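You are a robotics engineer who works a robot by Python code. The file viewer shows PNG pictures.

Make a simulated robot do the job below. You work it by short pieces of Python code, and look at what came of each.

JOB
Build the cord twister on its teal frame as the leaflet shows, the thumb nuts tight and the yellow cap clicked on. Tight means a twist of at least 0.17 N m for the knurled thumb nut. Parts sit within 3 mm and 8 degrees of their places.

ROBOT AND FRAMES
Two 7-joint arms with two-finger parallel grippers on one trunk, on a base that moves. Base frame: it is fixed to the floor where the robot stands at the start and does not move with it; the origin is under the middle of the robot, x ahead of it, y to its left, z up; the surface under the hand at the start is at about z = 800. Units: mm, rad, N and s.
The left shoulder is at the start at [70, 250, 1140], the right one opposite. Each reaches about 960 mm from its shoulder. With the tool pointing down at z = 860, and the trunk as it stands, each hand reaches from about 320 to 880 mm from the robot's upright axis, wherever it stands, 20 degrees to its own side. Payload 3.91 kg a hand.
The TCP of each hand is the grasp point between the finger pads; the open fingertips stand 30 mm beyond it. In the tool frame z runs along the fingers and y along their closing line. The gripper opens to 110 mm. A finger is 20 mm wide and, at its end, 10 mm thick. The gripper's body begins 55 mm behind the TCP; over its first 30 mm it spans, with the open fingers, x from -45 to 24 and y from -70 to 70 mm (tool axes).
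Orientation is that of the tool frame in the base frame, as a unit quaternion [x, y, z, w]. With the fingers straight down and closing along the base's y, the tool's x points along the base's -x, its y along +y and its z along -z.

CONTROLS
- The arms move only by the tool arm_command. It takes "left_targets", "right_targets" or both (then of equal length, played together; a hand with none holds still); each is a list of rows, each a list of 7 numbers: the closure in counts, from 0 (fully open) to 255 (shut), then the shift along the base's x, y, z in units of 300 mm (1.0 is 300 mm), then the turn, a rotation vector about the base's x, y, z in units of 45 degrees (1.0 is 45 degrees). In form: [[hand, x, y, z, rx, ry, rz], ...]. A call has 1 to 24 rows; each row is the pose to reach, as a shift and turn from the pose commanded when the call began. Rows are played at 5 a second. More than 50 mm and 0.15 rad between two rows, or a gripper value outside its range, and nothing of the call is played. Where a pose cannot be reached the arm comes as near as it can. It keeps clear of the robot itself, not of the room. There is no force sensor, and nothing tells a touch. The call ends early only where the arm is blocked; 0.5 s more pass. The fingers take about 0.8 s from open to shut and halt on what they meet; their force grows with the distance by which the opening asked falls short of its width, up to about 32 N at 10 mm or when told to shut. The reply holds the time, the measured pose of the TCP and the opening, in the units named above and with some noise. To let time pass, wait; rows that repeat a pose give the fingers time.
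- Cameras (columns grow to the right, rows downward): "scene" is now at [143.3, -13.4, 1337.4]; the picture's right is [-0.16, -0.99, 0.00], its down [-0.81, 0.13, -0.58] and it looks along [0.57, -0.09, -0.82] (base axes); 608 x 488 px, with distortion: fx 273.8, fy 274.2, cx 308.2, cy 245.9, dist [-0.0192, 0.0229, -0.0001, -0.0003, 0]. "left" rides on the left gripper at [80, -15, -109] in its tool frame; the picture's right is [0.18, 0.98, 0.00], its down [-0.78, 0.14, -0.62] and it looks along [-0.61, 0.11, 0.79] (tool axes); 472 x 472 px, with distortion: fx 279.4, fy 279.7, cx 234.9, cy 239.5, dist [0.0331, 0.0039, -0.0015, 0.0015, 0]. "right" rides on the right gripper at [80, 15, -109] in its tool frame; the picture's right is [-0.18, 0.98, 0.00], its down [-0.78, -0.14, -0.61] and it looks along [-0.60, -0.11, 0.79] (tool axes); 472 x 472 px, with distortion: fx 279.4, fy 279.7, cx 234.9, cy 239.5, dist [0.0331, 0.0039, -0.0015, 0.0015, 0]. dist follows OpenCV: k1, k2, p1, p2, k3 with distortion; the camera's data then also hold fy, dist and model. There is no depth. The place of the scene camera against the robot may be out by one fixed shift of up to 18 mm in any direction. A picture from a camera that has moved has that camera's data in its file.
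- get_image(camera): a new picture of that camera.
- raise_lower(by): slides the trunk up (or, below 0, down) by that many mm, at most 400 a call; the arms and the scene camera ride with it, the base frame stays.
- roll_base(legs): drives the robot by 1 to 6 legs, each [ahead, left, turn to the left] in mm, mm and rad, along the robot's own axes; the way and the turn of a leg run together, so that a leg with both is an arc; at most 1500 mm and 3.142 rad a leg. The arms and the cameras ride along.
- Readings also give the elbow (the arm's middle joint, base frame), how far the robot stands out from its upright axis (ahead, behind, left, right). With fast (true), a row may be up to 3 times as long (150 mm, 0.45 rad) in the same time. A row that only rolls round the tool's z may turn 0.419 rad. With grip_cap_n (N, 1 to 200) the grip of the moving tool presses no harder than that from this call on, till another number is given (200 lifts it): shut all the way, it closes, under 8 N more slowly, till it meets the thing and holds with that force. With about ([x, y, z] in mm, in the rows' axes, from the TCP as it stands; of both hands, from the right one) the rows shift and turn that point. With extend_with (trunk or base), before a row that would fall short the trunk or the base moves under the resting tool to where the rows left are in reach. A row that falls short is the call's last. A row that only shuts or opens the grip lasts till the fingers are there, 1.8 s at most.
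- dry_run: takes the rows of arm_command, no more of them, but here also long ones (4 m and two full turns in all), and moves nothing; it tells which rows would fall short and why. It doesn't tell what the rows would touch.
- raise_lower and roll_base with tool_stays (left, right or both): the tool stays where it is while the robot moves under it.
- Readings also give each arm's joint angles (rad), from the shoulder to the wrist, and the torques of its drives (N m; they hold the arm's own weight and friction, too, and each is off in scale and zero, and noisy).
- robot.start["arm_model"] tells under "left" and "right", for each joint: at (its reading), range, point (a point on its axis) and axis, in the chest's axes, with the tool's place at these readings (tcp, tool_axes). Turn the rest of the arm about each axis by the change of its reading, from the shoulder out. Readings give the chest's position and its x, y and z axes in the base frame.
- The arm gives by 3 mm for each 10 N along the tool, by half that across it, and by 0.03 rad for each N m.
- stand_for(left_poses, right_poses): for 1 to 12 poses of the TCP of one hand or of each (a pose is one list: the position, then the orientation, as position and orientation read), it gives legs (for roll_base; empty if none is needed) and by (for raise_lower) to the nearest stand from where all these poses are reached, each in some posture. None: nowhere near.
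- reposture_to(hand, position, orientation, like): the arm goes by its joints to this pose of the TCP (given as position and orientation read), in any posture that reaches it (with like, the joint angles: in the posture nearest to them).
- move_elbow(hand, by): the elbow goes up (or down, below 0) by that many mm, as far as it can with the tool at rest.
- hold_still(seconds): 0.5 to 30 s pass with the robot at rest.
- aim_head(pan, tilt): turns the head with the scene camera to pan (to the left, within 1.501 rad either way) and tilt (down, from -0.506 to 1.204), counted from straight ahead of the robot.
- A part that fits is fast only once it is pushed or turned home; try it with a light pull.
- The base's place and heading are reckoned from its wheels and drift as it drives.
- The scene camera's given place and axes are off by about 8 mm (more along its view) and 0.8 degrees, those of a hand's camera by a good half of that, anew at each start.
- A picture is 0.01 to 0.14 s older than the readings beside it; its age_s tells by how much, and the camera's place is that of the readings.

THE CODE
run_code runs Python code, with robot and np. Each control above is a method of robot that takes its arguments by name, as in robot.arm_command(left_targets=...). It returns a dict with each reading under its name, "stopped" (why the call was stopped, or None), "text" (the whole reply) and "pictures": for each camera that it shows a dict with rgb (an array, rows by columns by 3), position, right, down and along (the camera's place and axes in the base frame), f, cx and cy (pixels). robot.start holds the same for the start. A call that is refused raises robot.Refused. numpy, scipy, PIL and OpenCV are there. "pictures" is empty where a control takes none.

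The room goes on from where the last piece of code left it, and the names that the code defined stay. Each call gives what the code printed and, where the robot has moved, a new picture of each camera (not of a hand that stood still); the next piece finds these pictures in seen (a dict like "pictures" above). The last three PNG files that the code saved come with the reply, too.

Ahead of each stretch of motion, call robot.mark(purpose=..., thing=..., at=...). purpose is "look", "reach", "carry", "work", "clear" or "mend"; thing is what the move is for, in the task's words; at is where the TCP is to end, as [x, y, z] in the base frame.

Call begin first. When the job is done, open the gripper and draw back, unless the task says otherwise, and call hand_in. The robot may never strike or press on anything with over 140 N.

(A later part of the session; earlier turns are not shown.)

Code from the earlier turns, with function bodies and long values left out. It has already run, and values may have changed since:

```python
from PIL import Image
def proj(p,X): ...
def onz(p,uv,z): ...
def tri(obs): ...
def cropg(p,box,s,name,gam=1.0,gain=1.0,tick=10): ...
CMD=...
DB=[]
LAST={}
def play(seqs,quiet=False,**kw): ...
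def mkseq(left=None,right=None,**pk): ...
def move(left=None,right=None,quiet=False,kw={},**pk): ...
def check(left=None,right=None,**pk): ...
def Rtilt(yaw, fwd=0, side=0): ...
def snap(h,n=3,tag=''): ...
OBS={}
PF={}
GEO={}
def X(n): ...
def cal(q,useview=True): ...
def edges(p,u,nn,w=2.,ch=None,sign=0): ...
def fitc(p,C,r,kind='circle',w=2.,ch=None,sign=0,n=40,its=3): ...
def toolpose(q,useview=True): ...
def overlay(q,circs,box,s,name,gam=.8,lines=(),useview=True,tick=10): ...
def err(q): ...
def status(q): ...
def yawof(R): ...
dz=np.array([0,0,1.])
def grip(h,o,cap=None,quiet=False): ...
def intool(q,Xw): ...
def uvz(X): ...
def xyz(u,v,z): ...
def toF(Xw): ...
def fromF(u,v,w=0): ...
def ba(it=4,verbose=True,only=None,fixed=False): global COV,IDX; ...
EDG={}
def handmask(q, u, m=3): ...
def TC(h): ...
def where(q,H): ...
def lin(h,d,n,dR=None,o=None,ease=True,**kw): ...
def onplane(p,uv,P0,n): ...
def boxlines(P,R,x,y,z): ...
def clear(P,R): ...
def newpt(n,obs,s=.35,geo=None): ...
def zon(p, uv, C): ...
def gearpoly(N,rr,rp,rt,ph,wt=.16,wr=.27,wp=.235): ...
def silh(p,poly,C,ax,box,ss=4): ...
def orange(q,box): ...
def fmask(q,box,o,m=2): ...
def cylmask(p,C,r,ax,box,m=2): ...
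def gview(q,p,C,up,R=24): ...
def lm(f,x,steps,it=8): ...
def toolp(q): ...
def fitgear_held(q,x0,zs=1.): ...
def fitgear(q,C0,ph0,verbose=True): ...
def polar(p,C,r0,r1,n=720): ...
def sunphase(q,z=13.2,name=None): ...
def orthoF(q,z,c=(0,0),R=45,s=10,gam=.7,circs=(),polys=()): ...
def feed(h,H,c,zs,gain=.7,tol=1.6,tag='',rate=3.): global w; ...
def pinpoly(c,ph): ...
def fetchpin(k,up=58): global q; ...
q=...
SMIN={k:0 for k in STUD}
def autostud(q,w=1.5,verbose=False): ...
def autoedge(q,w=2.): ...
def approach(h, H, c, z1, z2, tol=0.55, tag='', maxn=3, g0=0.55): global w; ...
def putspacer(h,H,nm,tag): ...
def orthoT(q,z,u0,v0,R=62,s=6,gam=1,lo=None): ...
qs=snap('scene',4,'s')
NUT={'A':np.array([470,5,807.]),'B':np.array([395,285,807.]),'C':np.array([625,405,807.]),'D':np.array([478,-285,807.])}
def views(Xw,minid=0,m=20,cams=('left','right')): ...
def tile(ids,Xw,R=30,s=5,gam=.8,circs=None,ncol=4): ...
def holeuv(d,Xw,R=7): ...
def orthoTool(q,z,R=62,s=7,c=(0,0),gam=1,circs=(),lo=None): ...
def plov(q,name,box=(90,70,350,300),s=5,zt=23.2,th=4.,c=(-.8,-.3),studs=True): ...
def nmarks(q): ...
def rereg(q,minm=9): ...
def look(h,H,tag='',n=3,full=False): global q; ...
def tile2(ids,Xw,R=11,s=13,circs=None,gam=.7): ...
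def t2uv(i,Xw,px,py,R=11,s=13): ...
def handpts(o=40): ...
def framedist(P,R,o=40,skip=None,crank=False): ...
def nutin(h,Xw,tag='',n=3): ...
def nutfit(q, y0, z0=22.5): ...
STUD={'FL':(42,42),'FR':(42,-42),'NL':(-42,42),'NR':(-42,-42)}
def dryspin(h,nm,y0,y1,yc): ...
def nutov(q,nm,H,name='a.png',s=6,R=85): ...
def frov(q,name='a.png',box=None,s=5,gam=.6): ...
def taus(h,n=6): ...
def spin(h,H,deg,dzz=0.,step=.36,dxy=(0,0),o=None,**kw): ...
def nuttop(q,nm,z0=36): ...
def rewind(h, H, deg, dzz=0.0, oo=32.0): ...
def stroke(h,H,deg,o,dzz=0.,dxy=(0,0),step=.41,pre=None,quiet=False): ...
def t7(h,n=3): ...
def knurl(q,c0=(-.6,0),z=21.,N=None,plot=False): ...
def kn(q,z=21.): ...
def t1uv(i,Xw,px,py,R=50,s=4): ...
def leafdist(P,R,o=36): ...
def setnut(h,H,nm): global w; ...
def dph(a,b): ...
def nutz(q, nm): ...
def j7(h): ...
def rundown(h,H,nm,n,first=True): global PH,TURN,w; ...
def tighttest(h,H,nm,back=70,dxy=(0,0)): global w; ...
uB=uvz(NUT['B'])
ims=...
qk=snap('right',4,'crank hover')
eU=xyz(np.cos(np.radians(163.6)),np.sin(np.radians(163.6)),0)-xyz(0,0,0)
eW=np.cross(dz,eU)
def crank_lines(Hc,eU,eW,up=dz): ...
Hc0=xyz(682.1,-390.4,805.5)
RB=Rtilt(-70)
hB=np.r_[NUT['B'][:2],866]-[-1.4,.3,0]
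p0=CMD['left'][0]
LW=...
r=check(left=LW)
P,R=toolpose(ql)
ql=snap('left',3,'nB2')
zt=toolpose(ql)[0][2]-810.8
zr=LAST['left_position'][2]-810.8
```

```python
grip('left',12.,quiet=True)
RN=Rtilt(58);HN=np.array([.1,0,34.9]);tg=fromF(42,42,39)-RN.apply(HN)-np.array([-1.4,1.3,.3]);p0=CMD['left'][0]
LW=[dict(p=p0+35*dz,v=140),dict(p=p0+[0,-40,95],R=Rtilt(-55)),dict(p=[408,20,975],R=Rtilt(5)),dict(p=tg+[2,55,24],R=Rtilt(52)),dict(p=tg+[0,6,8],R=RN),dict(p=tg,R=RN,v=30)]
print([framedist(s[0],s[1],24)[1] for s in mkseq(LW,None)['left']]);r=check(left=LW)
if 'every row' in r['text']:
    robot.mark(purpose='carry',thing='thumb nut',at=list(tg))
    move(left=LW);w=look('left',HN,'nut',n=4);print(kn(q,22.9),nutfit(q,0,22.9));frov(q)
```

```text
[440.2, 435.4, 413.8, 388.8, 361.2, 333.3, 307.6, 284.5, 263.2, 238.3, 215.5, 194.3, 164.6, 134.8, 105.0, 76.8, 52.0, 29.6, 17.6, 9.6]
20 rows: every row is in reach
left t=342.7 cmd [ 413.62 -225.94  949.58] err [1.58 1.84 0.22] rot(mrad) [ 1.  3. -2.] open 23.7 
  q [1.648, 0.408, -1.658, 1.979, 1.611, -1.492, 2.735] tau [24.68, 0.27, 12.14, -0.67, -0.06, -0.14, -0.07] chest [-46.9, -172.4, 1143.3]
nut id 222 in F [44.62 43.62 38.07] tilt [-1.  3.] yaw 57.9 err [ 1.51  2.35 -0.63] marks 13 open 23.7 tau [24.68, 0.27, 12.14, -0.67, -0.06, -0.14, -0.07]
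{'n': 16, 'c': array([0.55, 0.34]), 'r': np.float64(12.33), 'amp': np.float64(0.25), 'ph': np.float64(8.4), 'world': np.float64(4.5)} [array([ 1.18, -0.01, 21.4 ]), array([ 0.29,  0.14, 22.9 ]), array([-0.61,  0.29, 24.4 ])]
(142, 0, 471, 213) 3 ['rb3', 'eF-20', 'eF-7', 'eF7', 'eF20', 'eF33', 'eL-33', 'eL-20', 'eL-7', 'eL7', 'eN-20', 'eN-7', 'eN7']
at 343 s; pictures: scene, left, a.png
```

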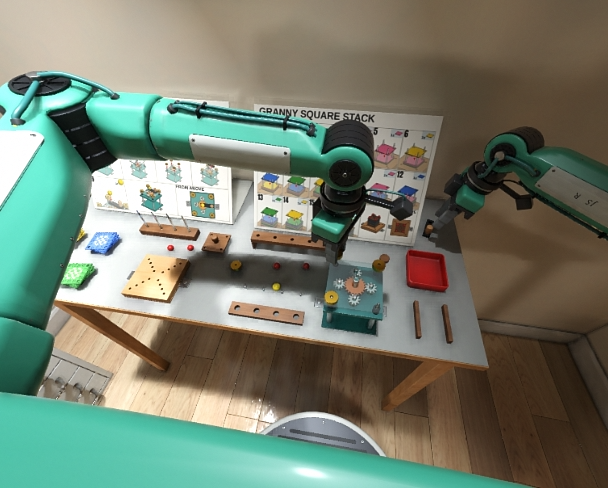

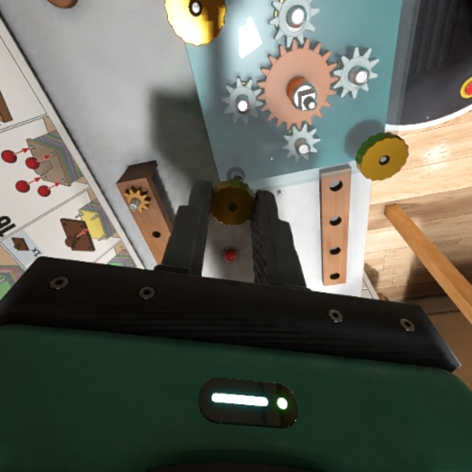

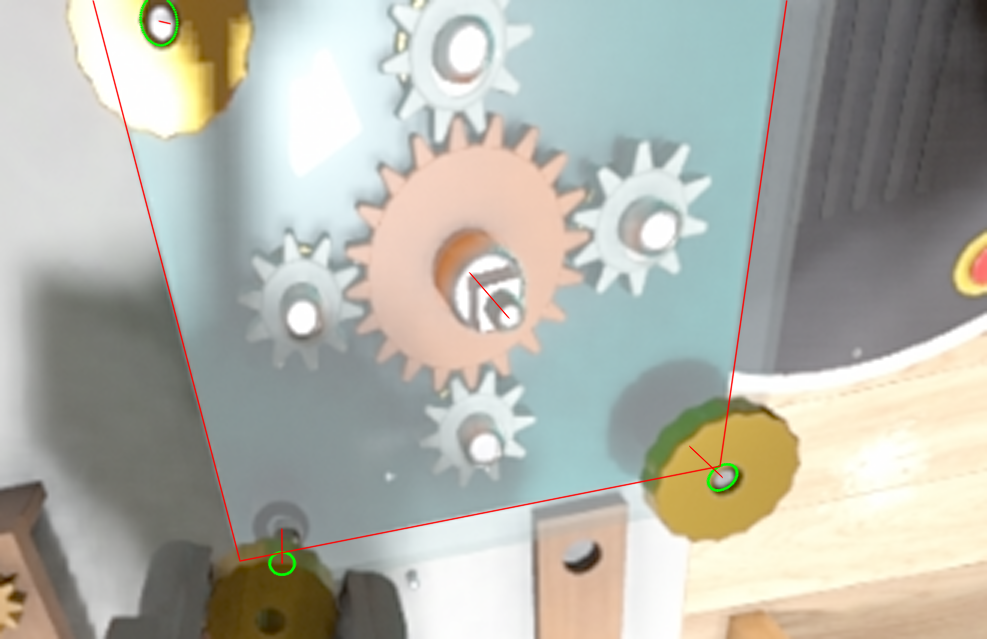

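```python
HN=np.array([.3,.15,34.9]);w=toF(where(q,HN))
ok=setnut('left',HN,'FL');print(ok)
if ok and 23.3<w[2]<25.3:
    robot.mark(purpose='work',thing='thumb nut',at=list(CMD['left'][0]-3*dz))
    ok=rundown('left',HN,'FL',4);print(ok)
```

```text
nut id 223 in F [42.   42.06 34.08] tilt [0. 3.] yaw 57.8 err [ 0.28  1.93 -0.05] marks 14 open 23.7 tau [24.47, -0.07, 12.1, -0.7, -0.12, -0.11, -0.08]
nut id 224 in F [41.41 42.36 26.84] tilt [1. 5.] yaw 57.8 err [-0.29  2.31 -0.7 ] marks 12 open 23.7 tau [23.93, -0.55, 12.12, 0.4, 0.14, 0.25, 0.0]
on thread id 225 in F [41.75 42.29 23.66] tilt [-2.  7.] yaw 57.8 err [-0.12  2.31 -0.05] marks 13 open 23.7 tau [24.1, -0.63, 13.17, 0.03, -0.06, 0.61, -0.11]
{'n': 16, 'c': array([0.27, 0.13]), 'r': np.float64(12.31), 'amp': np.float64(0.19), 'ph': np.float64(6.4), 'world': np.float64(6.4)}
True
turn id 226 in F [41.8  42.37 22.6 ] tilt [3. 4.] yaw 93.2 err [-0.2   2.48 -0.39] marks 12 open 23.7 tau [22.91, -1.68, 13.39, 1.37, 0.47, 1.03, -0.13]
   turned 325 slip 3.1 [-0.1   0.26]
back id 227 in F [41.76 40.35 25.05] tilt [-0.  2.] yaw 67.5 err [-0.49  0.58  1.07] marks 13 open 30.8 tau [24.57, 0.28, 12.04, 0.05, 0.01, -0.18, -0.1]
   nut top 34.2 in tool [-1.41  0.11 25.8 ] ph 4.7
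turn id 228 in F [42.39 41.53 23.1 ] tilt [-1. -2.] yaw 93.1 err [-0.09  0.77  1.74] marks 12 open 23.4 tau [21.51, -0.7, 9.17, 1.12, 0.96, -0.5, -0.12]
   turned 659 slip 1.3 [ 0.09 -0.05]
back id 229 in F [41.3  40.65 22.61] tilt [-1. -1.] yaw 68.0 err [-1.31  0.04  1.25] marks 12 open 31.4 tau [25.24, 0.26, 12.12, 0.09, -0.03, -0.21, -0.09]
   nut top 32.5 in tool [-1.21 -0.64 24.99] ph 3.3
turn id 230 in F [42.15 41.45 20.85] tilt [-3. -3.] yaw 92.7 err [-1.11  0.06  1.59] marks 11 open 23.4 tau [22.89, 2.13, 9.54, 0.7, 0.25, -1.13, -0.1]
   turned 994 slip -1.6 [-0.87  0.1 ]
back id 231 in F [42.74 42.93 20.84] tilt [2. 2.] yaw 68.1 err [-0.46  1.22  1.59] marks 15 open 31.4 tau [23.28, -0.27, 12.59, 0.41, -0.24, -0.21, -0.11]
   nut top 33.3 in tool [ 1.31  0.58 22.41] ph 0.5
turn id 232 in F [41.77 42.53 19.63] tilt [2. 3.] yaw 92.8 err [-0.95  1.45  0.81] marks 12 open 23.5 tau [23.72, -1.04, 11.68, 0.11, 0.04, 0.34, -0.06]
   turned 1329 slip -1.2 [0.19 0.12]
True
at 373 s; pictures: scene, left
```

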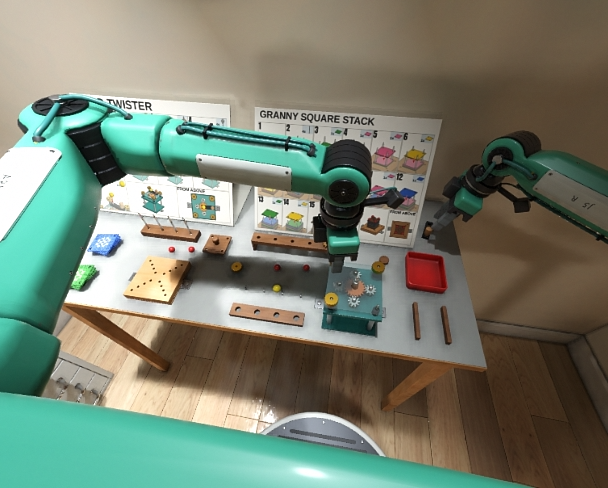

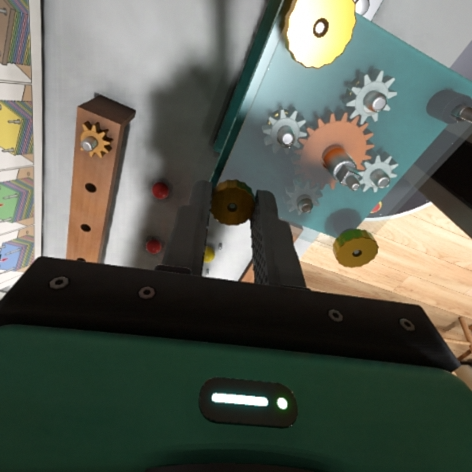

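```python
def finish(h,H,nm,dzz=.5,step=78.75,maxs=2):
    global w,TURN
    for s_ in range(maxs):
        stroke(h,H,np.degrees(2.92-j7(h)),31.,dzz=dzz,quiet=True);w=look(h,H,'back');z_,t=nutz(q,nm);ph=kn(q,H[2]-12)['ph'];print('   nut top %.1f'%z_,'in tool',t,'ph',ph)
        d=np.array([t[0]-H[0],t[1]-H[1],0]);pre=toolpose(q)[1].apply(d)*.65 if np.hypot(*d[:2])>1.1 else None
        while j7(h)>-2.92+np.radians(step+12):
            stroke(h,H,-step,8.,dzz=-.12,pre=pre,quiet=True);pre=None;TURN+=step;w=look(h,H,'turn');k=kn(q,H[2]-12);sl=dph(k['ph'],ph);ph=k['ph'];lag=err(q)[1].as_rotvec()[2]*1000
            tq=(LAST[h+'_joint torques'][6]+.08)*-1 if h=='left' else LAST[h+'_joint torques'][6]+.22
            print('   turned',round(TURN),'slip %.1f lag %.0f torque %.2f'%(sl,lag,tq),k['c'])
            if abs(sl)>4.5 or tq>.2:
                f=tighttest(h,H,nm,back=0);ph=kn(q,H[2]-12)['ph']
                if f>-5: return True
        dzz=0
    return False
ok=finish('left',HN,'FL',dzz=.8,maxs=1);print(ok)
```

```text
back id 233 in F [42.23 41.23 21.52] tilt [ 1. -2.] yaw 68.2 err [-0.71  0.29  1.9 ] marks 14 open 31.6 tau [25.32, -0.04, 11.72, 0.55, -0.11, -0.22, -0.11]
   nut top 33.0 in tool [-0.41  0.35 23.44] ph -3.5
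turn id 234 in F [41.26 42.08 20.08] tilt [ 2. -2.] yaw -10.6 err [-1.55  1.29  0.57] marks 12 open 23.7 tau [24.99, 0.0, 13.55, 0.74, 0.4, -0.3, -0.13]
   turned 1408 slip 1.1 lag 2 torque 0.05 [-0.66 -0.05]
turn id 235 in F [41.93 42.89 19.71] tilt [-2. -1.] yaw -88.9 err [-0.6   1.93  0.33] marks 11 open 23.7 tau [24.91, 0.11, 12.14, 0.54, -0.02, -0.16, -0.4]
   turned 1486 slip 9.5 lag 8 torque 0.32 [-1.43  0.1 ]
twist id 236 in F [41.98 43.04 19.65] tilt [0. 3.] yaw -100.1 err [-0.6   1.92  0.26] marks 10 open 23.5 tau [25.61, -0.52, 14.29, 1.03, 0.12, 0.15, -0.26]
   nut followed by -6.0 of -11 deg; wrist lag 5 mrad; torque -0.26
turn id 237 in F [40.96 41.54 20.26] tilt [ 2. -0.] yaw -178.9 err [-1.93  0.74  0.99] marks 5 open 23.6 tau [23.12, -0.16, 11.03, 0.64, 0.03, -0.31, -0.23]
   turned 1565 slip -7.9 lag 4 torque 0.15 [ 0.19 -0.03]
twist id 238 in F [41.66 41.7  20.05] tilt [3. 1.] yaw 170.4 err [-1.24  0.72  0.79] marks 7 open 23.4 tau [24.93, 0.47, 11.85, 0.91, -0.07, -0.27, -0.46]
   nut followed by -0.3 of -11 deg; wrist lag 9 mrad; torque -0.46
True
at 382 s; pictures: scene, left
```

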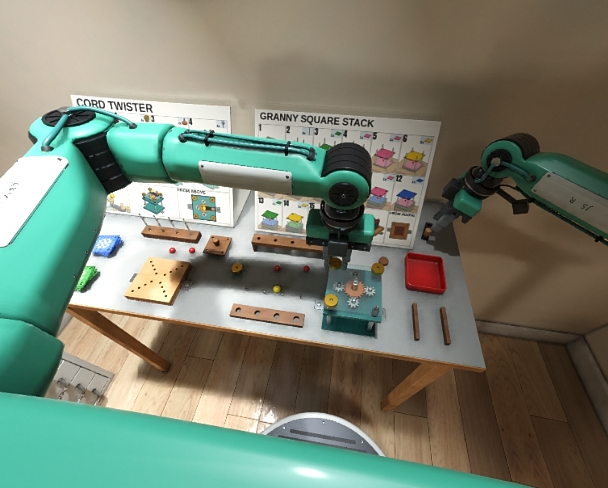

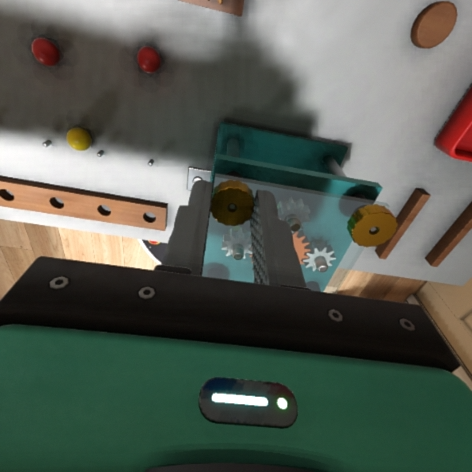

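```python
robot.mark(purpose='clear',thing='thumb nut',at=list(CMD['left'][0]+45*dz))
grip('left',32,quiet=True);SMIN['FL']=99
RB=Rtilt(-90);hA=np.r_[NUT['A'][:2],866]-[-1.2,.8,0];p0=CMD['left'][0]
LW=[dict(p=p0+22*dz,o=32,v=110),dict(p=p0+[6,25,42],R=Rtilt(-175)),dict(p=[450,-90,955],R=Rtilt(-130),o=38),dict(p=hA+[-4,-15,45],R=Rtilt(-96),o=38),dict(p=hA,R=RB,o=38,v=120)]
print([framedist(s[0],s[1],32,skip='FL')[1] for s in mkseq(LW,None)['left']]);r=check(left=LW)
if 'every row' in r['text']:
    robot.mark(purpose='reach',thing='thumb nut',at=list(hA))
    move(left=LW);ql,t=nutin('left',NUT['A'],'nA');nA=where(ql,t)
    overlay(ql,[(nA,12.2),(nA,2.5)],(190,140,280,220),8,'a.png')
qk=snap('right',5,'crank hover');status(qk)
Hc0=xyz(682.1,-390.4,805.5)+2*eU
def crank_lines(Hc,eU,eW,up=dz,L=43.):
    f=lambda a,b,c=0:Hc+a*eU+b*eW+c*up
    Ls=[[f(-9,9),f(L+8.3,9),f(L+8.3,-9),f(-9,-9),f(-9,9)],[f(3.9*a,3.9*b) for a,b in((1,1),(1,-1),(-1,-1),(-1,1),(1,1))]]
    for z in (3,25): Ls.append([f(L+7.9*np.cos(t),7.9*np.sin(t),z) for t in np.linspace(0,2*np.pi,25)])
    return Ls
overlay(qk,[],(135,125,265,215),9,'b.png',gam=.5,lines=crank_lines(Hc0,eU,eW));
```

```text
[12.8, 28.9, 38.5, 42.4, 41.9, 49.4, 63.3, 81.0, 99.9, 119.5, 139.6, 156.3, 167.9, 174.5, 176.3, 177.5]
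16 rows: every row is in reach
left t=387.1 cmd [472.37   4.21 866.  ] err [0.53 0.19 4.3 ] rot(mrad) [ 4.  1. -0.] open 37.6 
  q [1.415, 0.986, -1.653, 2.073, 1.388, -1.431, -0.312] tau [20.21, 1.03, 11.32, 1.57, -0.01, -0.28, -0.03] chest [-47.4, -171.7, 1156.9]
nA 239 nut [470.61   2.83 810.8 ] in tool [-4.52 -2.3  57.59] err [0.54 2.83 2.41]
id 240 TCP [ 558.   -496.57  884.83] z-axis [ 114.9  249.4 -961.6] yaw 63.93 | err [-2.23  1.48  3.3 ] [1.7 6.  4.1] rd-err [1.7  0.47 0.37]
at 387 s; pictures: scene, left, a.png, b.png
```

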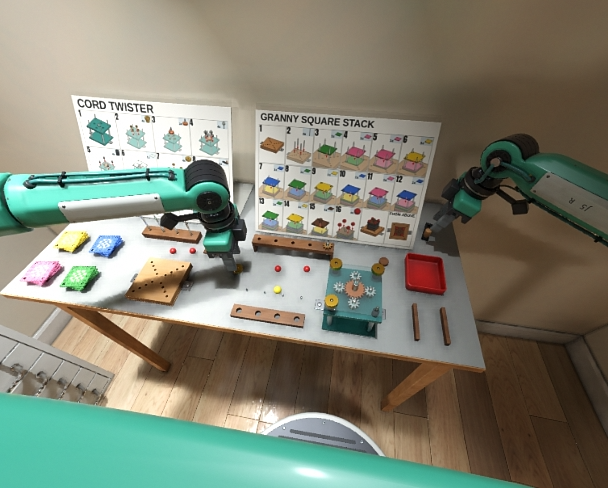

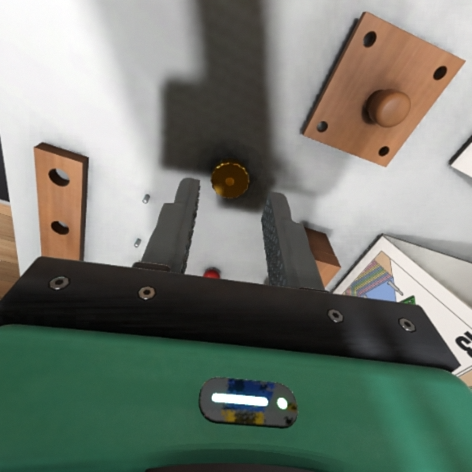

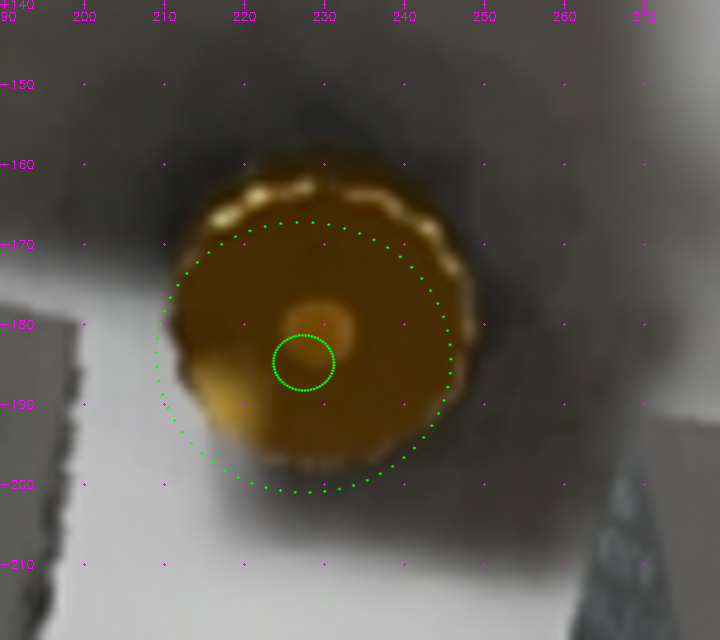

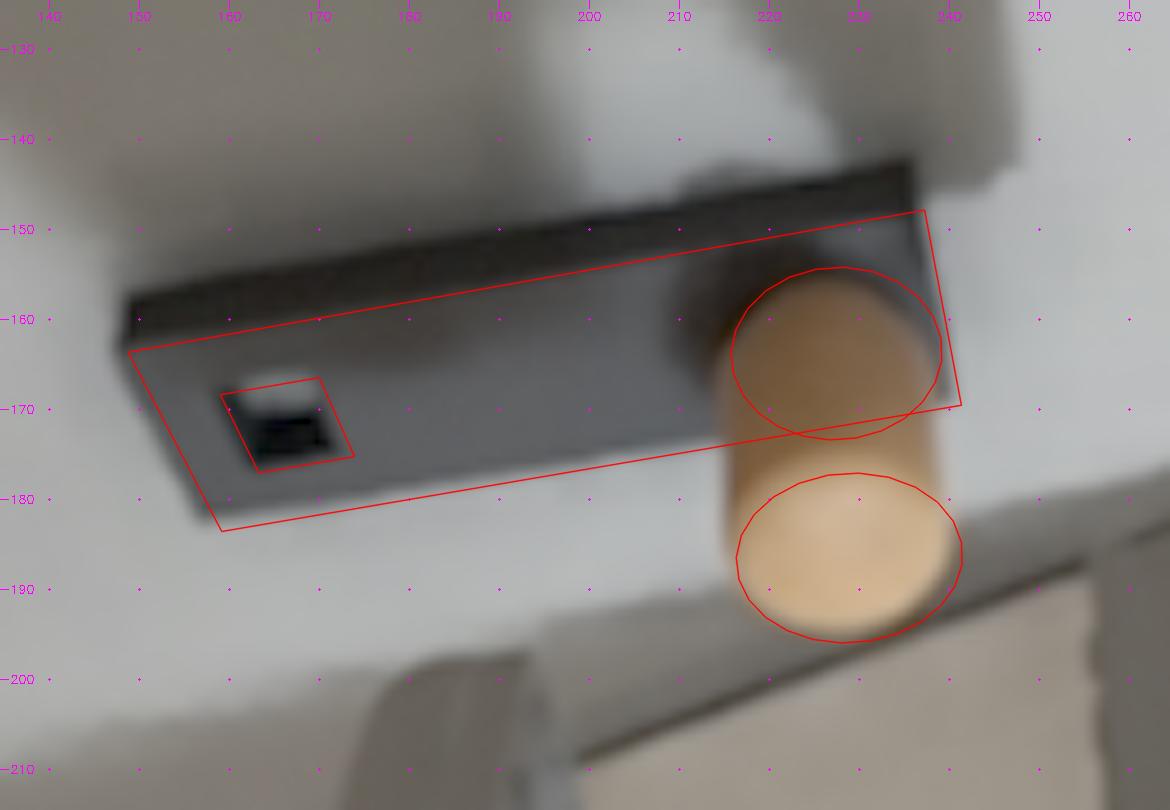

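```python
nA=onz(cal(ql),(229.3,180.7),810.8);t=intool(ql,nA);print('nut',nA,t)
pk=cal(qk);Hc1=onz(pk,proj(pk,Hc0)+[-1.2,-.9],805.5);KN=Hc1+43*eU+14.5*dz;tk=intool(qk,KN);print('knob',uvz(KN),tk)
Pl,Rl=toolpose(ql);dL_=Rl.apply([t[0]*.7,t[1]*.7,0])*[1,1,0]-(t[2]-22.3)*dz
Pr,Rr=toolpose(qk);dR_=Rr.apply(tk-[0,-.3,22])+[-.5,.3,.8];print(dL_,dR_)
robot.mark(purpose='reach',thing='thumb nut (left hand), crank (right hand)',at=list(CMD['left'][0]+dL_))
n=7;ts=1-(1-np.arange(1,n+1)/n)**1.6
play({'left':[(CMD['left'][0]+dL_*t_,CMD['left'][1],38-4*t_) for t_ in ts],'right':[(CMD['right'][0]+dR_*t_,CMD['right'][1],32-4*t_) for t_ in ts]})
ql=snap('left',3,'nA2');zt=toolpose(ql)[0][2]-810.8;zr=LAST['left_position'][2]-810.8;print(zt,zr,kn(ql,(zt+zr)/2))
Image.fromarray(orthoTool(ql,(zt+zr)/2,R=22,s=14,gam=.7,circs=[(0,0,2.5),(0,0,12.2)])).save('a.png')
qk=snap('right',5,'crank in');status(qk);print(intool(qk,KN))
overlay(qk,[],(120,150,290,260),7,'b.png',gam=.5,lines=crank_lines(Hc1,eU,eW));
```

```text
nut [471.31   6.   810.8 ] [-1.34 -1.61 57.6 ]
knob [ 639.17 -378.72  820.  ] [ 2.08 -0.65 66.82]
[ -1.13  -0.94 -35.3 ] [  4.09   9.53 -42.87]
left t=389.7 cmd [471.24   3.28 830.7 ] err [-1.84  0.42  1.8 ] rot(mrad) [-0.  3. -0.] open 33.8 
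  q [1.372, 0.972, -1.702, 2.053, 1.33, -1.363, -0.302] tau [19.86, 2.1, 11.16, 1.95, -0.04, -0.19, -0.07] chest [-47.5, -171.6, 1156.5]
right t=389.7 cmd [ 564.31 -488.52  838.65] err [-1.91 -0.88  2.05] rot(mrad) [ 0.  5. -0.] open 28.8 
  q [1.164, 0.744, -1.297, 1.529, -1.723, 1.309, 2.599] tau [21.6, 6.02, 10.44, 1.09, 0.02, -0.4, -0.3] chest [-47.5, -171.6, 1156.5]
21.26289864703449 21.700000000000045 {'n': 16, 'c': array([0.69, 2.7 ]), 'r': np.float64(12.87), 'amp': np.float64(0.26), 'ph': np.float64(-9.5), 'world': np.float64(9.4)}
id 242 TCP [ 563.31 -488.83  841.47] z-axis [ 118.3  247.9 -961.5] yaw 63.71 | err [-1.   -0.31  2.82] [ 0.7  3.7 -0.6] rd-err [-0.91 -0.57 -0.77]
[-0.89  1.09 22.59]
at 390 s; pictures: scene, right, left, a.png, b.png
```

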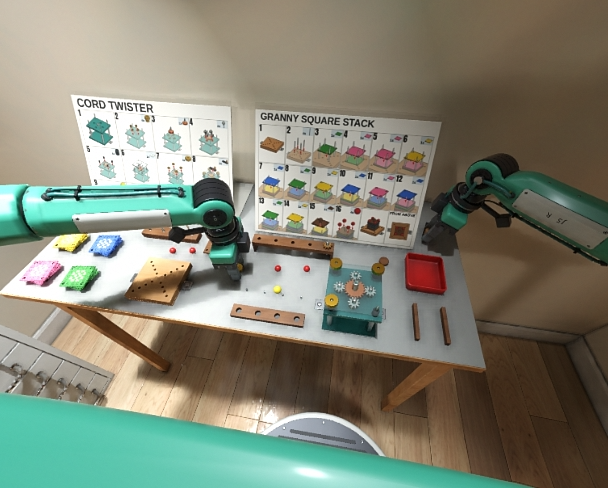

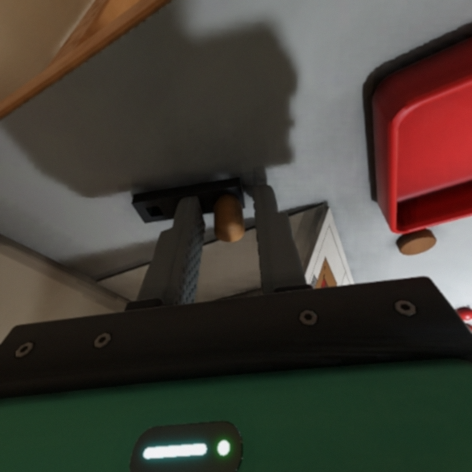

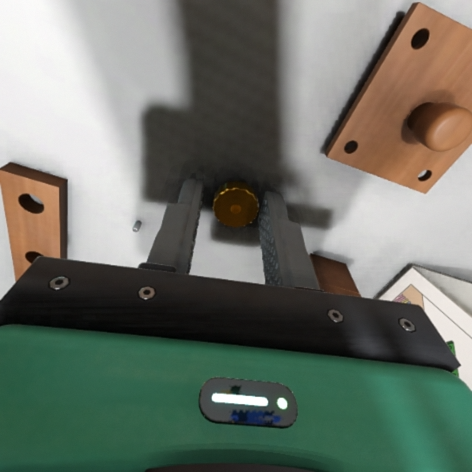

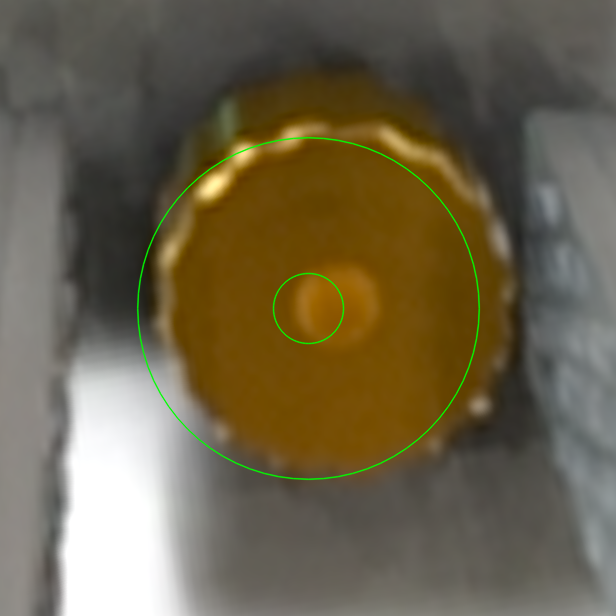

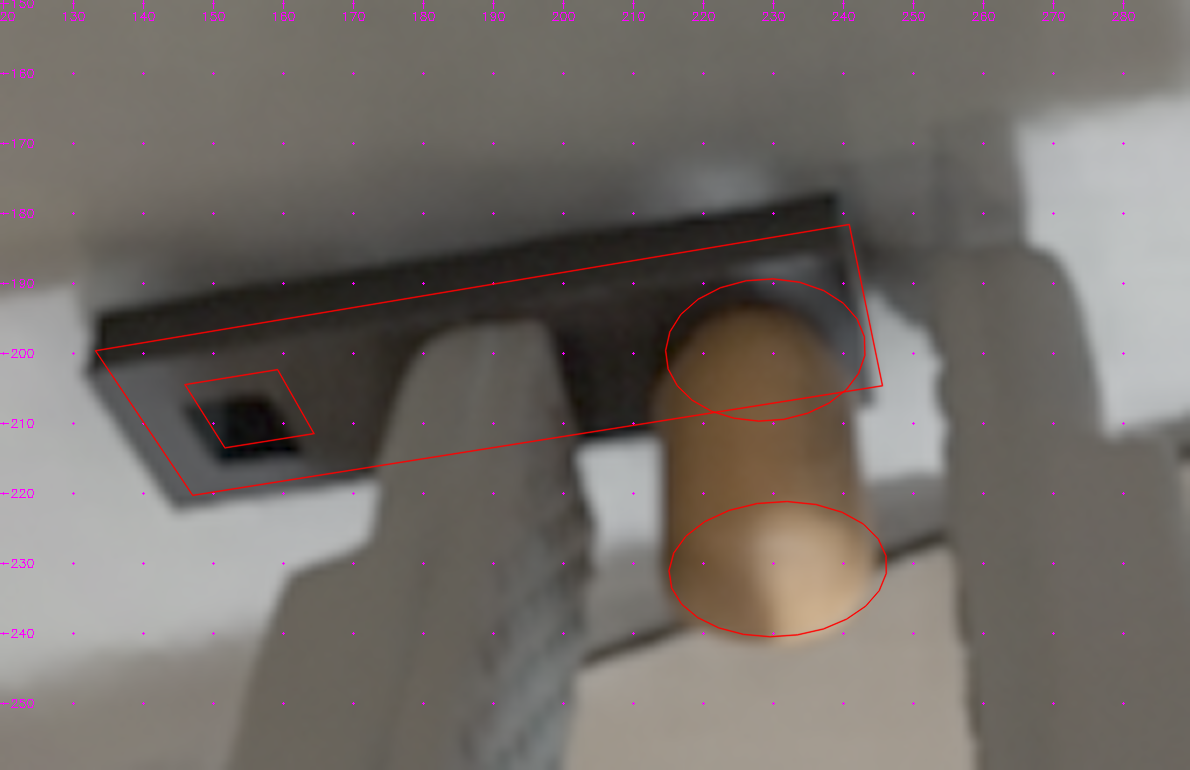

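```python
P,R=toolpose(ql);p=CMD['left'][0]+R.apply([0,1.2,0])*[1,1,0]
play({'left':[(p,CMD['left'][1],31.),(p,CMD['left'][1],12.),(p,CMD['left'][1],12.)]})
ql=snap('left',3,'nA3');zt=(toolpose(ql)[0][2]+LAST['left_position'][2])/2-810.8;print(zt)
RN=Rtilt(42);HN=np.array([.3,.1,33.6]);tg=fromF(-42,-42,40)-RN.apply(HN)-np.array([-.6,1.0,1.5]);p0=CMD['left'][0]
LW=[dict(p=p0+40*dz,v=140),dict(p=p0+[-20,-25,115],R=Rtilt(-70)),dict(p=[370,-140,992],R=Rtilt(-10)),dict(p=tg+[4,45,34],R=Rtilt(34)),dict(p=tg+[0,5,10],R=RN),dict(p=tg,R=RN,v=30)]
sq=mkseq(LW,None)['left'];print([framedist(s[0],s[1],24)[1] for s in sq]);print([toF(s[0]+s[1].apply(HN)).round(0).tolist() for s in sq[8:]]);r=check(left=LW)
```

```text
left t=390.6 cmd [472.44   3.27 830.7 ] err [-2.54 -0.27  1.7 ] rot(mrad) [-0.  6. -0.] open 23.4 
  q [1.374, 0.97, -1.702, 2.047, 1.333, -1.363, -0.305] tau [19.86, 1.68, 11.21, 1.74, -0.16, -0.19, -0.06] chest [-47.5, -171.6, 1156.5]
21.521683779560362
[174.2, 174.5, 170.6, 170.6, 165.6, 151.7, 136.2, 121.4, 108.0, 96.2, 86.4, 74.3, 62.8, 53.3, 48.2, 43.0, 32.0, 26.7, 26.4, 17.0, 8.1]
[[14.0, 179.0, 61.0], [6.0, 162.0, 67.0], [-1.0, 146.0, 73.0], [-9.0, 130.0, 77.0], [-15.0, 112.0, 80.0], [-21.0, 93.0, 80.0], [-26.0, 73.0, 79.0], [-31.0, 54.0, 77.0], [-37.0, 34.0, 75.0], [-42.0, 14.0, 73.0], [-44.0, -12.0, 64.0], [-42.0, -38.0, 47.0], [-41.0, -43.0, 38.0]]
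21 rows: every row is in reach
at 391 s; pictures: scene, left
```

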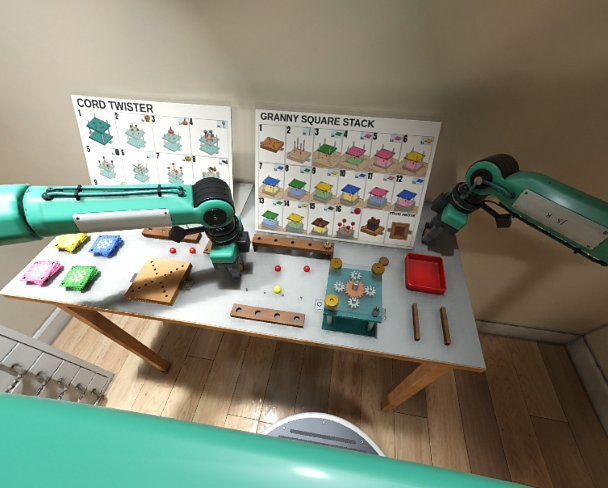

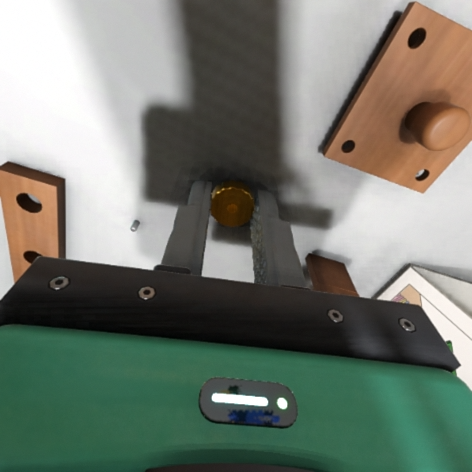

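```python
robot.mark(purpose='carry',thing='thumb nut',at=list(tg))
move(left=LW);w=look('left',HN,'nut',n=4);print(kn(q,21.6),nutfit(q,0,21.6));frov(q)
Image.fromarray(orthoTool(q,21.6,R=22,s=14,gam=.7,circs=[(.3,.1,2.5),(.3,.1,12.2)])).save('b.png')
```

```text
left t=395.3 cmd [ 315.95 -294.02  948.08] err [-1.55 -0.28  2.22] rot(mrad) [-2. -1. -1.] open 23.4 
  q [1.592, 0.164, -1.611, 2.042, 1.566, -1.527, 2.768] tau [22.86, -0.12, 11.9, -0.34, -0.18, -0.09, -0.12] chest [-48.4, -172.1, 1151.1]
nut id 244 in F [-43.07 -44.66  39.63] tilt [ 2. -3.] yaw 42.0 err [-2.16 -1.33  1.13] marks 1 open 23.4 tau [22.86, -0.12, 11.9, -0.34, -0.18, -0.09, -0.12]
{'n': 16, 'c': array([0.18, 0.04]), 'r': np.float64(12.14), 'amp': np.float64(0.24), 'ph': np.float64(-9.5), 'world': np.float64(6.5)} [array([ 0.67,  0.29, 20.1 ]), array([-0.24,  0.44, 21.6 ]), array([-1.15,  0.6 , 23.1 ])]
(93, 139, 309, 310) 5 ['eF-50']
at 395 s; pictures: scene, left, a.png, b.png
```

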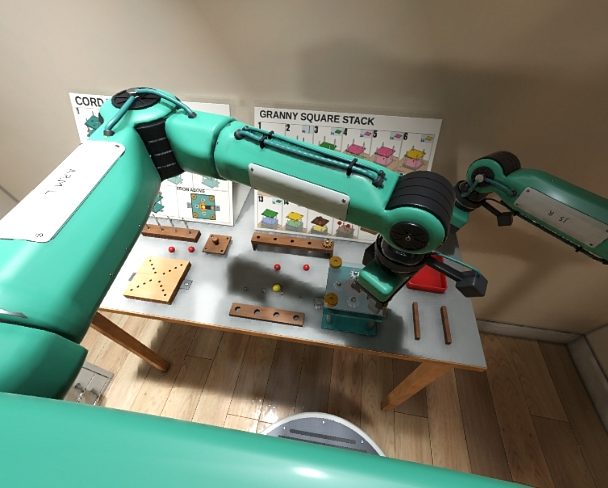

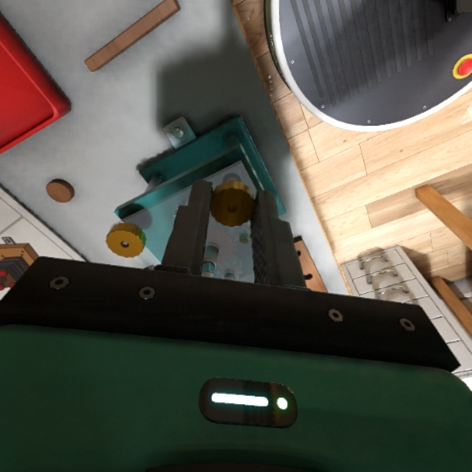

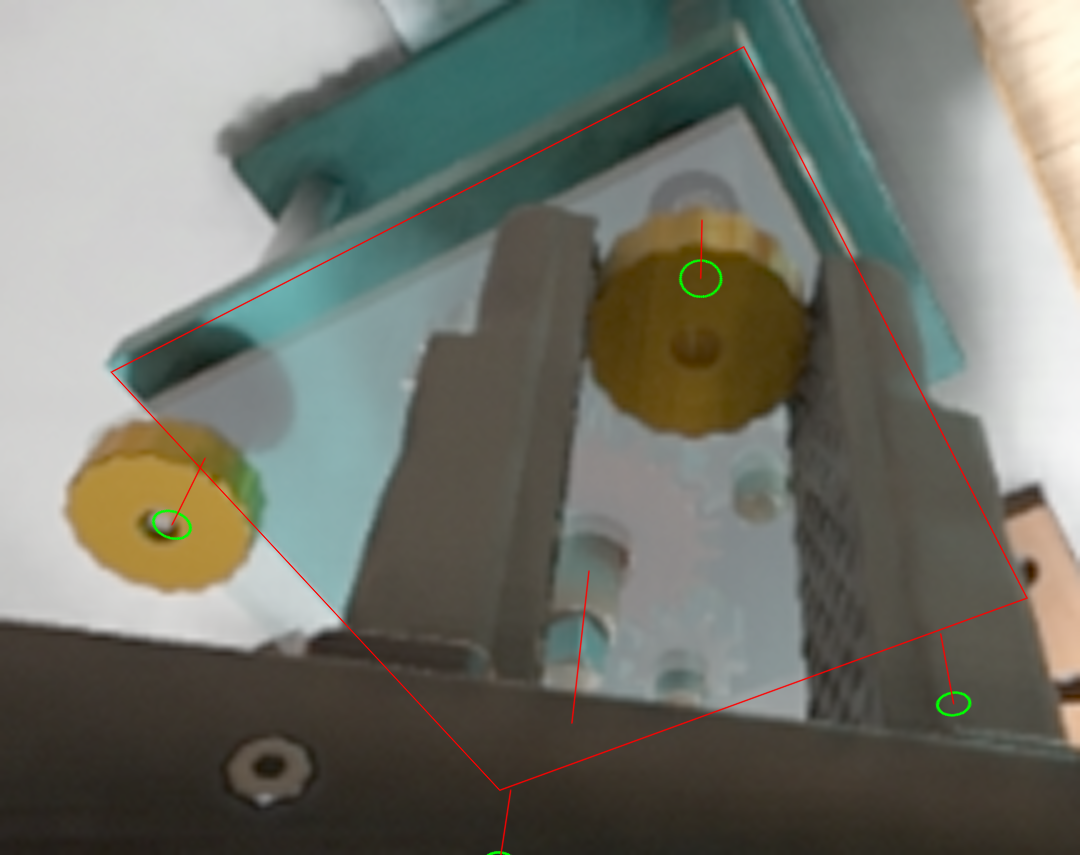

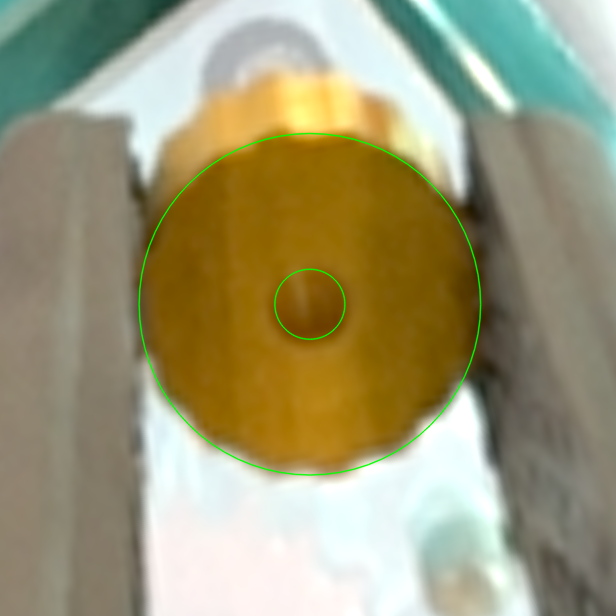

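```python
print(list(EDG.items())[:2],PF['sFR'],PF['eR7'])
cropg(q,(95,110,300,265),6,'a.png',gam=.6);
```

```text
[('eF-50', (1, 0, -50)), ('eF-33', (1, 0, -33))] (['F', 'Fs'], <function <lambda> at 0x7fc694c3a8e0>) (['F', 'Fa'], <function <lambda> at 0x7fc694c3aa20>)
at 395 s; pictures: a.png
```

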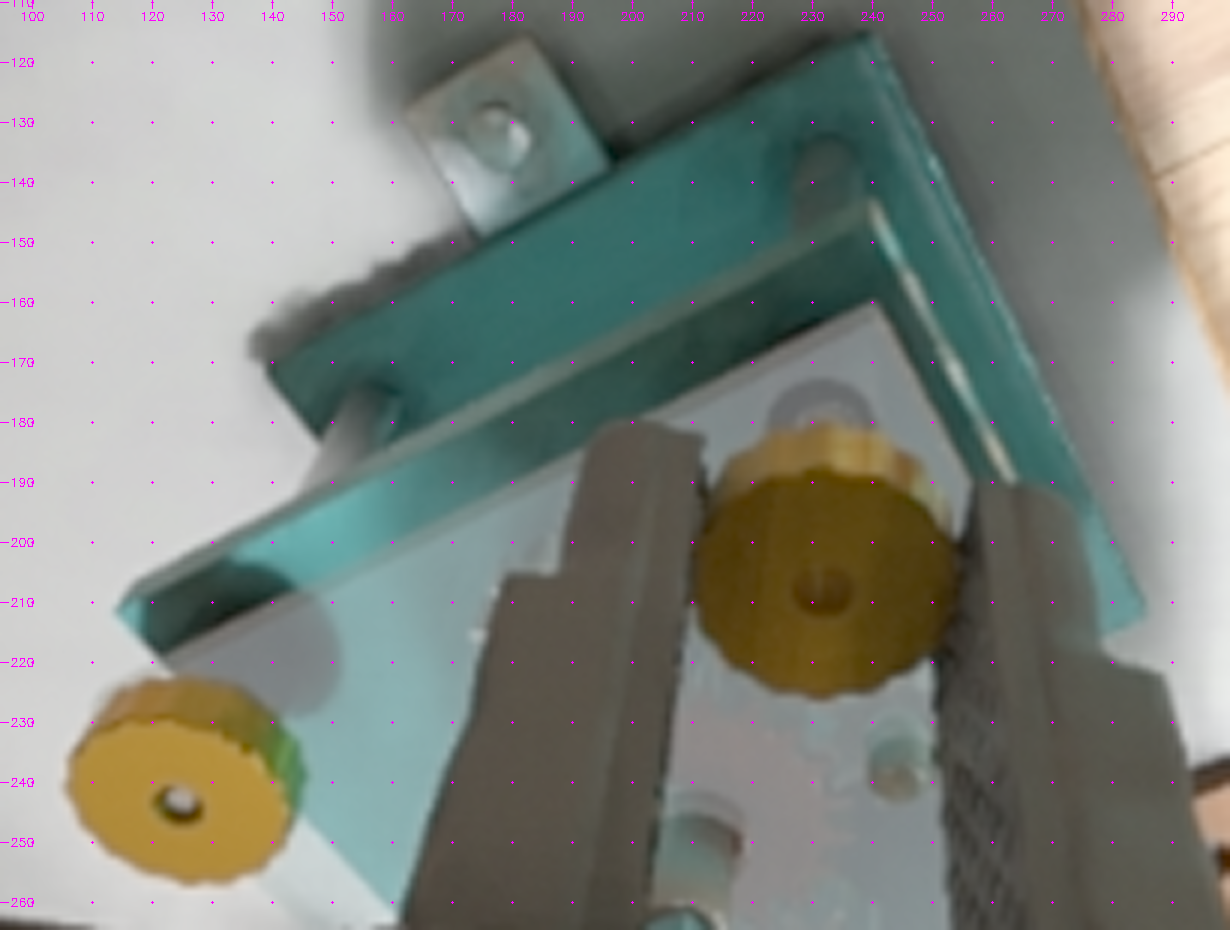

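```python
def lineoff(q,f,ts,w=2.,sign=0):
    # f(t,o): 3D point on the edge at running coordinate t and offset o; returns offsets seen
    p=cal(q);out=[]
    for t in ts:
        U=proj(p,np.array([f(t+a,0) for a in np.linspace(-2.5,2.5,6)]));tt=U[-1]-U[0];tt/=np.linalg.norm(tt);nn=np.array([tt[1],-tt[0]])
        k=(proj(p,f(t,1))-proj(p,f(t,0)))@nn
        if k<0: nn=-nn;k=-k
        if U.min()<6 or U.max()>465 or handmask(q,U[0],4) or handmask(q,U[-1],4): continue
        dd,g=edges(p,U,np.tile(nn,(6,1)),w,sign=sign)
        if g.min()>8 and dd.std()<.22: out.append((t,round(np.mean(dd)/k,2),U.mean(0)+nn*np.mean(dd),nn))
    return out
fR=lambda t,o:fromF(t,-52.9+o,15.6);fN=lambda t,o:fromF(-54+o,t,15.6)
for i in (174,178,182,186,187,190,194,244): print(i,'R',[(a[0],a[1]) for a in lineoff(DB[i],fR,range(-48,49,8),2.5,1)])
for i in (202,204,206,208,210,212,244): print(i,'N',[(a[0],a[1]) for a in lineoff(DB[i],fN,range(-48,49,8),2.5,1)])
Dc=xyz(525,-262,803);ob=[]
for i in (160,165,169,171,174,182,186,194,226,232,238):
    p=cal(DB[i]);
    if i==160: Dc=onz(p,(389,190.5),803)
    uv,x,inl=fitc(p,Dc,11.,'circle',3.);print(i,uv.round(1),x.round(1),inl);
    if inl>.4: ob.append((p,uv))
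print(tri(ob),Dc)
```

```text
174 R [(-8, np.float64(0.73)), (0, np.float64(0.78)), (8, np.float64(0.76)), (16, np.float64(0.74)), (24, np.float64(0.72)), (32, np.float64(0.67)), (40, np.float64(0.66))]
178 R [(-8, np.float64(0.53)), (0, np.float64(0.52)), (8, np.float64(0.57)), (16, np.float64(0.56)), (24, np.float64(0.52)), (32, np.float64(0.47)), (40, np.float64(0.46))]
182 R [(-8, np.float64(0.68)), (0, np.float64(0.64)), (8, np.float64(0.65)), (16, np.float64(0.63)), (24, np.float64(0.6)), (32, np.float64(0.55)), (40, np.float64(0.57))]
186 R [(0, np.float64(0.66)), (8, np.float64(0.68)), (16, np.float64(0.73)), (24, np.float64(0.73)), (32, np.float64(0.74)), (40, np.float64(0.73))]
187 R [(0, np.float64(0.61)), (8, np.float64(0.58)), (16, np.float64(0.59)), (24, np.float64(0.57)), (32, np.float64(0.49)), (40, np.float64(0.47))]
190 R [(0, np.float64(0.29)), (8, np.float64(0.31)), (16, np.float64(0.33)), (24, np.float64(0.33)), (32, np.float64(0.27)), (40, np.float64(0.31))]
194 R [(-8, np.float64(0.65)), (0, np.float64(0.54)), (8, np.float64(0.54)), (16, np.float64(0.54)), (24, np.float64(0.53)), (32, np.float64(0.43)), (40, np.float64(0.42))]
244 R [(-48, np.float64(-1.03)), (-40, np.float64(-1.03)), (16, np.float64(0.88)), (32, np.float64(-1.11)), (40, np.float64(-1.08))]
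202 N [(-40, np.float64(1.14)), (-32, np.float64(1.18)), (-24, np.float64(1.2)), (-16, np.float64(1.25)), (-8, np.float64(1.21)), (8, np.float64(0.37)), (16, np.float64(0.36)), (24, np.float64(0.38)), (32, np.float64(0.38)), (40, np.float64(0.41))]
204 N [(-8, np.float64(1.3)), (0, np.float64(0.5)), (8, np.float64(0.46)), (16, np.float64(0.45)), (24, np.float64(0.44)), (32, np.float64(0.44)), (40, np.float64(0.45))]
206 N [(-40, np.float64(1.12)), (-32, np.float64(1.12)), (-24, np.float64(1.14)), (-16, np.float64(1.18)), (-8, np.float64(1.16)), (0, np.float64(0.33)), (8, np.float64(0.35)), (16, np.float64(0.33)), (24, np.float64(0.32)), (32, np.float64(0.34)), (40, np.float64(0.34))]
208 N [(0, np.float64(0.52)), (8, np.float64(0.52)), (16, np.float64(0.54)), (24, np.float64(0.48)), (32, np.float64(0.49)), (40, np.float64(0.47)), (48, np.float64(0.39))]
210 N [(0, np.float64(0.67)), (8, np.float64(0.62)), (16, np.float64(0.6)), (24, np.float64(0.58)), (32, np.float64(0.56)), (40, np.float64(0.54)), (48, np.float64(0.52))]
212 N [(0, np.float64(0.63)), (8, np.float64(0.65)), (16, np.float64(0.66)), (24, np.float64(0.59)), (32, np.float64(0.57)), (40, np.float64(0.58))]
244 N [(-48, np.float64(0.38)), (-40, np.float64(0.4))]
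160 [389.  190.8] [0.  0.3 2.7] 0.575
165 [394.7 199.4] [-0.4  0.5  3.1] 0.525
169 [401.3 203. ] [-0.   0.6  3.2] 0.55
171 [112.9 176.8] [-1.3  2.1  1.2] 0.525
174 [121.5 163.7] [-0.4 -0.5  2.1] 0.675
182 [117.3 170.4] [-0.2 -0.5  2.4] 0.65
186 [118.3 172.3] [-0.1  0.4  2.3] 0.6
194 [111.8 164.9] [-0.2 -0.6  2.4] 0.625
226 [ 147.6 -162. ] [0. 0. 0.] 0.0
232 [ 143.6 -164. ] [0. 0. 0.] 0.0
238 [433.3  24. ] [ 0.8 -1.8  3.7] 0.45
(array([ 488.32, -356.59,  802.96]), [[0.2, -0.0], [0.7, -0.3], [0.3, -0.3], [0.7, -1.9], [-0.1, 0.3], [-0.3, 0.3], [-0.4, -0.6], [-0.4, 0.4], [-0.0, 1.4]]) [ 488.1  -356.18  803.  ]
at 395 s; pictures: none, as the robot has not moved
```

```python
fR=lambda t,o:fromF(t,-52.33+o,15.6);fN=lambda t,o:fromF(-53.5+o,t,15.6)
def addpt(name,P_):
    P_=np.array(P_,float);PF[name]=([],lambda P_=P_:P_);GEO[name]=None
for t in range(-48,49,8): addpt('pR%d'%t,fR(t,0));addpt('pN%d'%t,fN(t,0))
for k in STUD: addpt('n'+k,np.r_[X('s'+k)[:2],fromF(0,0,32.6)[2]])
addpt('disc',[488.3,-356.5,803]);DONE=['FR','NL','FL']
def extra(q,its=(3,1.5)):
    i=q['id']
    for w_ in its:
        for k in [k for k in OBS if k[0]==i and k[1][0] in 'pnd']: del OBS[k]
        p=cal(q);cF=toF(p['position'])
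        for nm,f,ok in (('pR',fR,cF[1]<-75),('pN',fN,cF[0]<-75)):
            if not ok: continue
            L=lineoff(q,f,range(-48,49,8),w_,1)
            if L:
                m=np.median([a[1] for a in L])
                for t,o,uv,nn in L:
                    if abs(o-m)<.35: OBS[(i,'%s%d'%(nm,t))]=(uv,.35,nn)
        for k,r in [('n'+a,12.05) for a in DONE]+[('disc',12.5)]:
            C=X(k);uv=proj(p,C)
            if (C-p['position'])@p['along']<40 or uv.min()<25 or uv.max()>447 or handmask(q,uv,15): continue
            uv,x,inl=fitc(p,C,2.65 if k!='disc' else r,'circle',w_,ch=[1,0,-1] if k!='disc' else None,sign=1 if k!='disc' else 0)
            if inl>.45 and abs(x[2])<1: OBS[(i,k)]=(uv,.35 if k!='disc' else .7)
        if nmarks(q): ba(3,False,only=[i],fixed=True)
def look(h,H,tag='',n=3,full=False):
    global q
    q=snap(h,n,tag)
    if rereg(q)<9: extra(q)
    w=toF(where(q,H));P,R=toolpose(q);e,eR=err(q)
    print(tag,'id',q['id'],'in F',w,'tilt',(R.apply([0,0,1])[:2]*1000).round(0),'yaw %.1f'%yawof(R),'err',e,'marks',nmarks(q),'open',q['rd'][2],'tau',LAST[h+'_joint torques']);return w
HN=np.array([.2,.1,33.6]);extra(q);w=toF(where(q,HN));print(w,err(q)[0]);frov(q)
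print({k[1]:(proj(cal(q),X(k[1]))-v[0]).round(2) for k,v in OBS.items() if k[0]==q['id']})
```

```text
[-42.92 -42.92  39.3 ] [-1.79  0.26  0.8 ]
(91, 136, 308, 310) 5 ['eF-50', 'pR-48', 'pR-40', 'pR0', 'pR8', 'pR32', 'pR40', 'pN-48', 'pN-40', 'nFR']
{'eF-50': array([-1.49, -1.57]), 'pR-48': array([0.01, 0.06]), 'pR-40': array([0.02, 0.06]), 'pR0': array([-0.06, -0.09]), 'pR8': array([-0.02, -0.01]), 'pR32': array([0.05, 0.11]), 'pR40': array([0.03, 0.07]), 'pN-48': array([-0.09,  0.09]), 'pN-40': array([-0.08,  0.08]), 'nFR': array([ 0.32, -0.23])}
at 395 s; pictures: a.png
```

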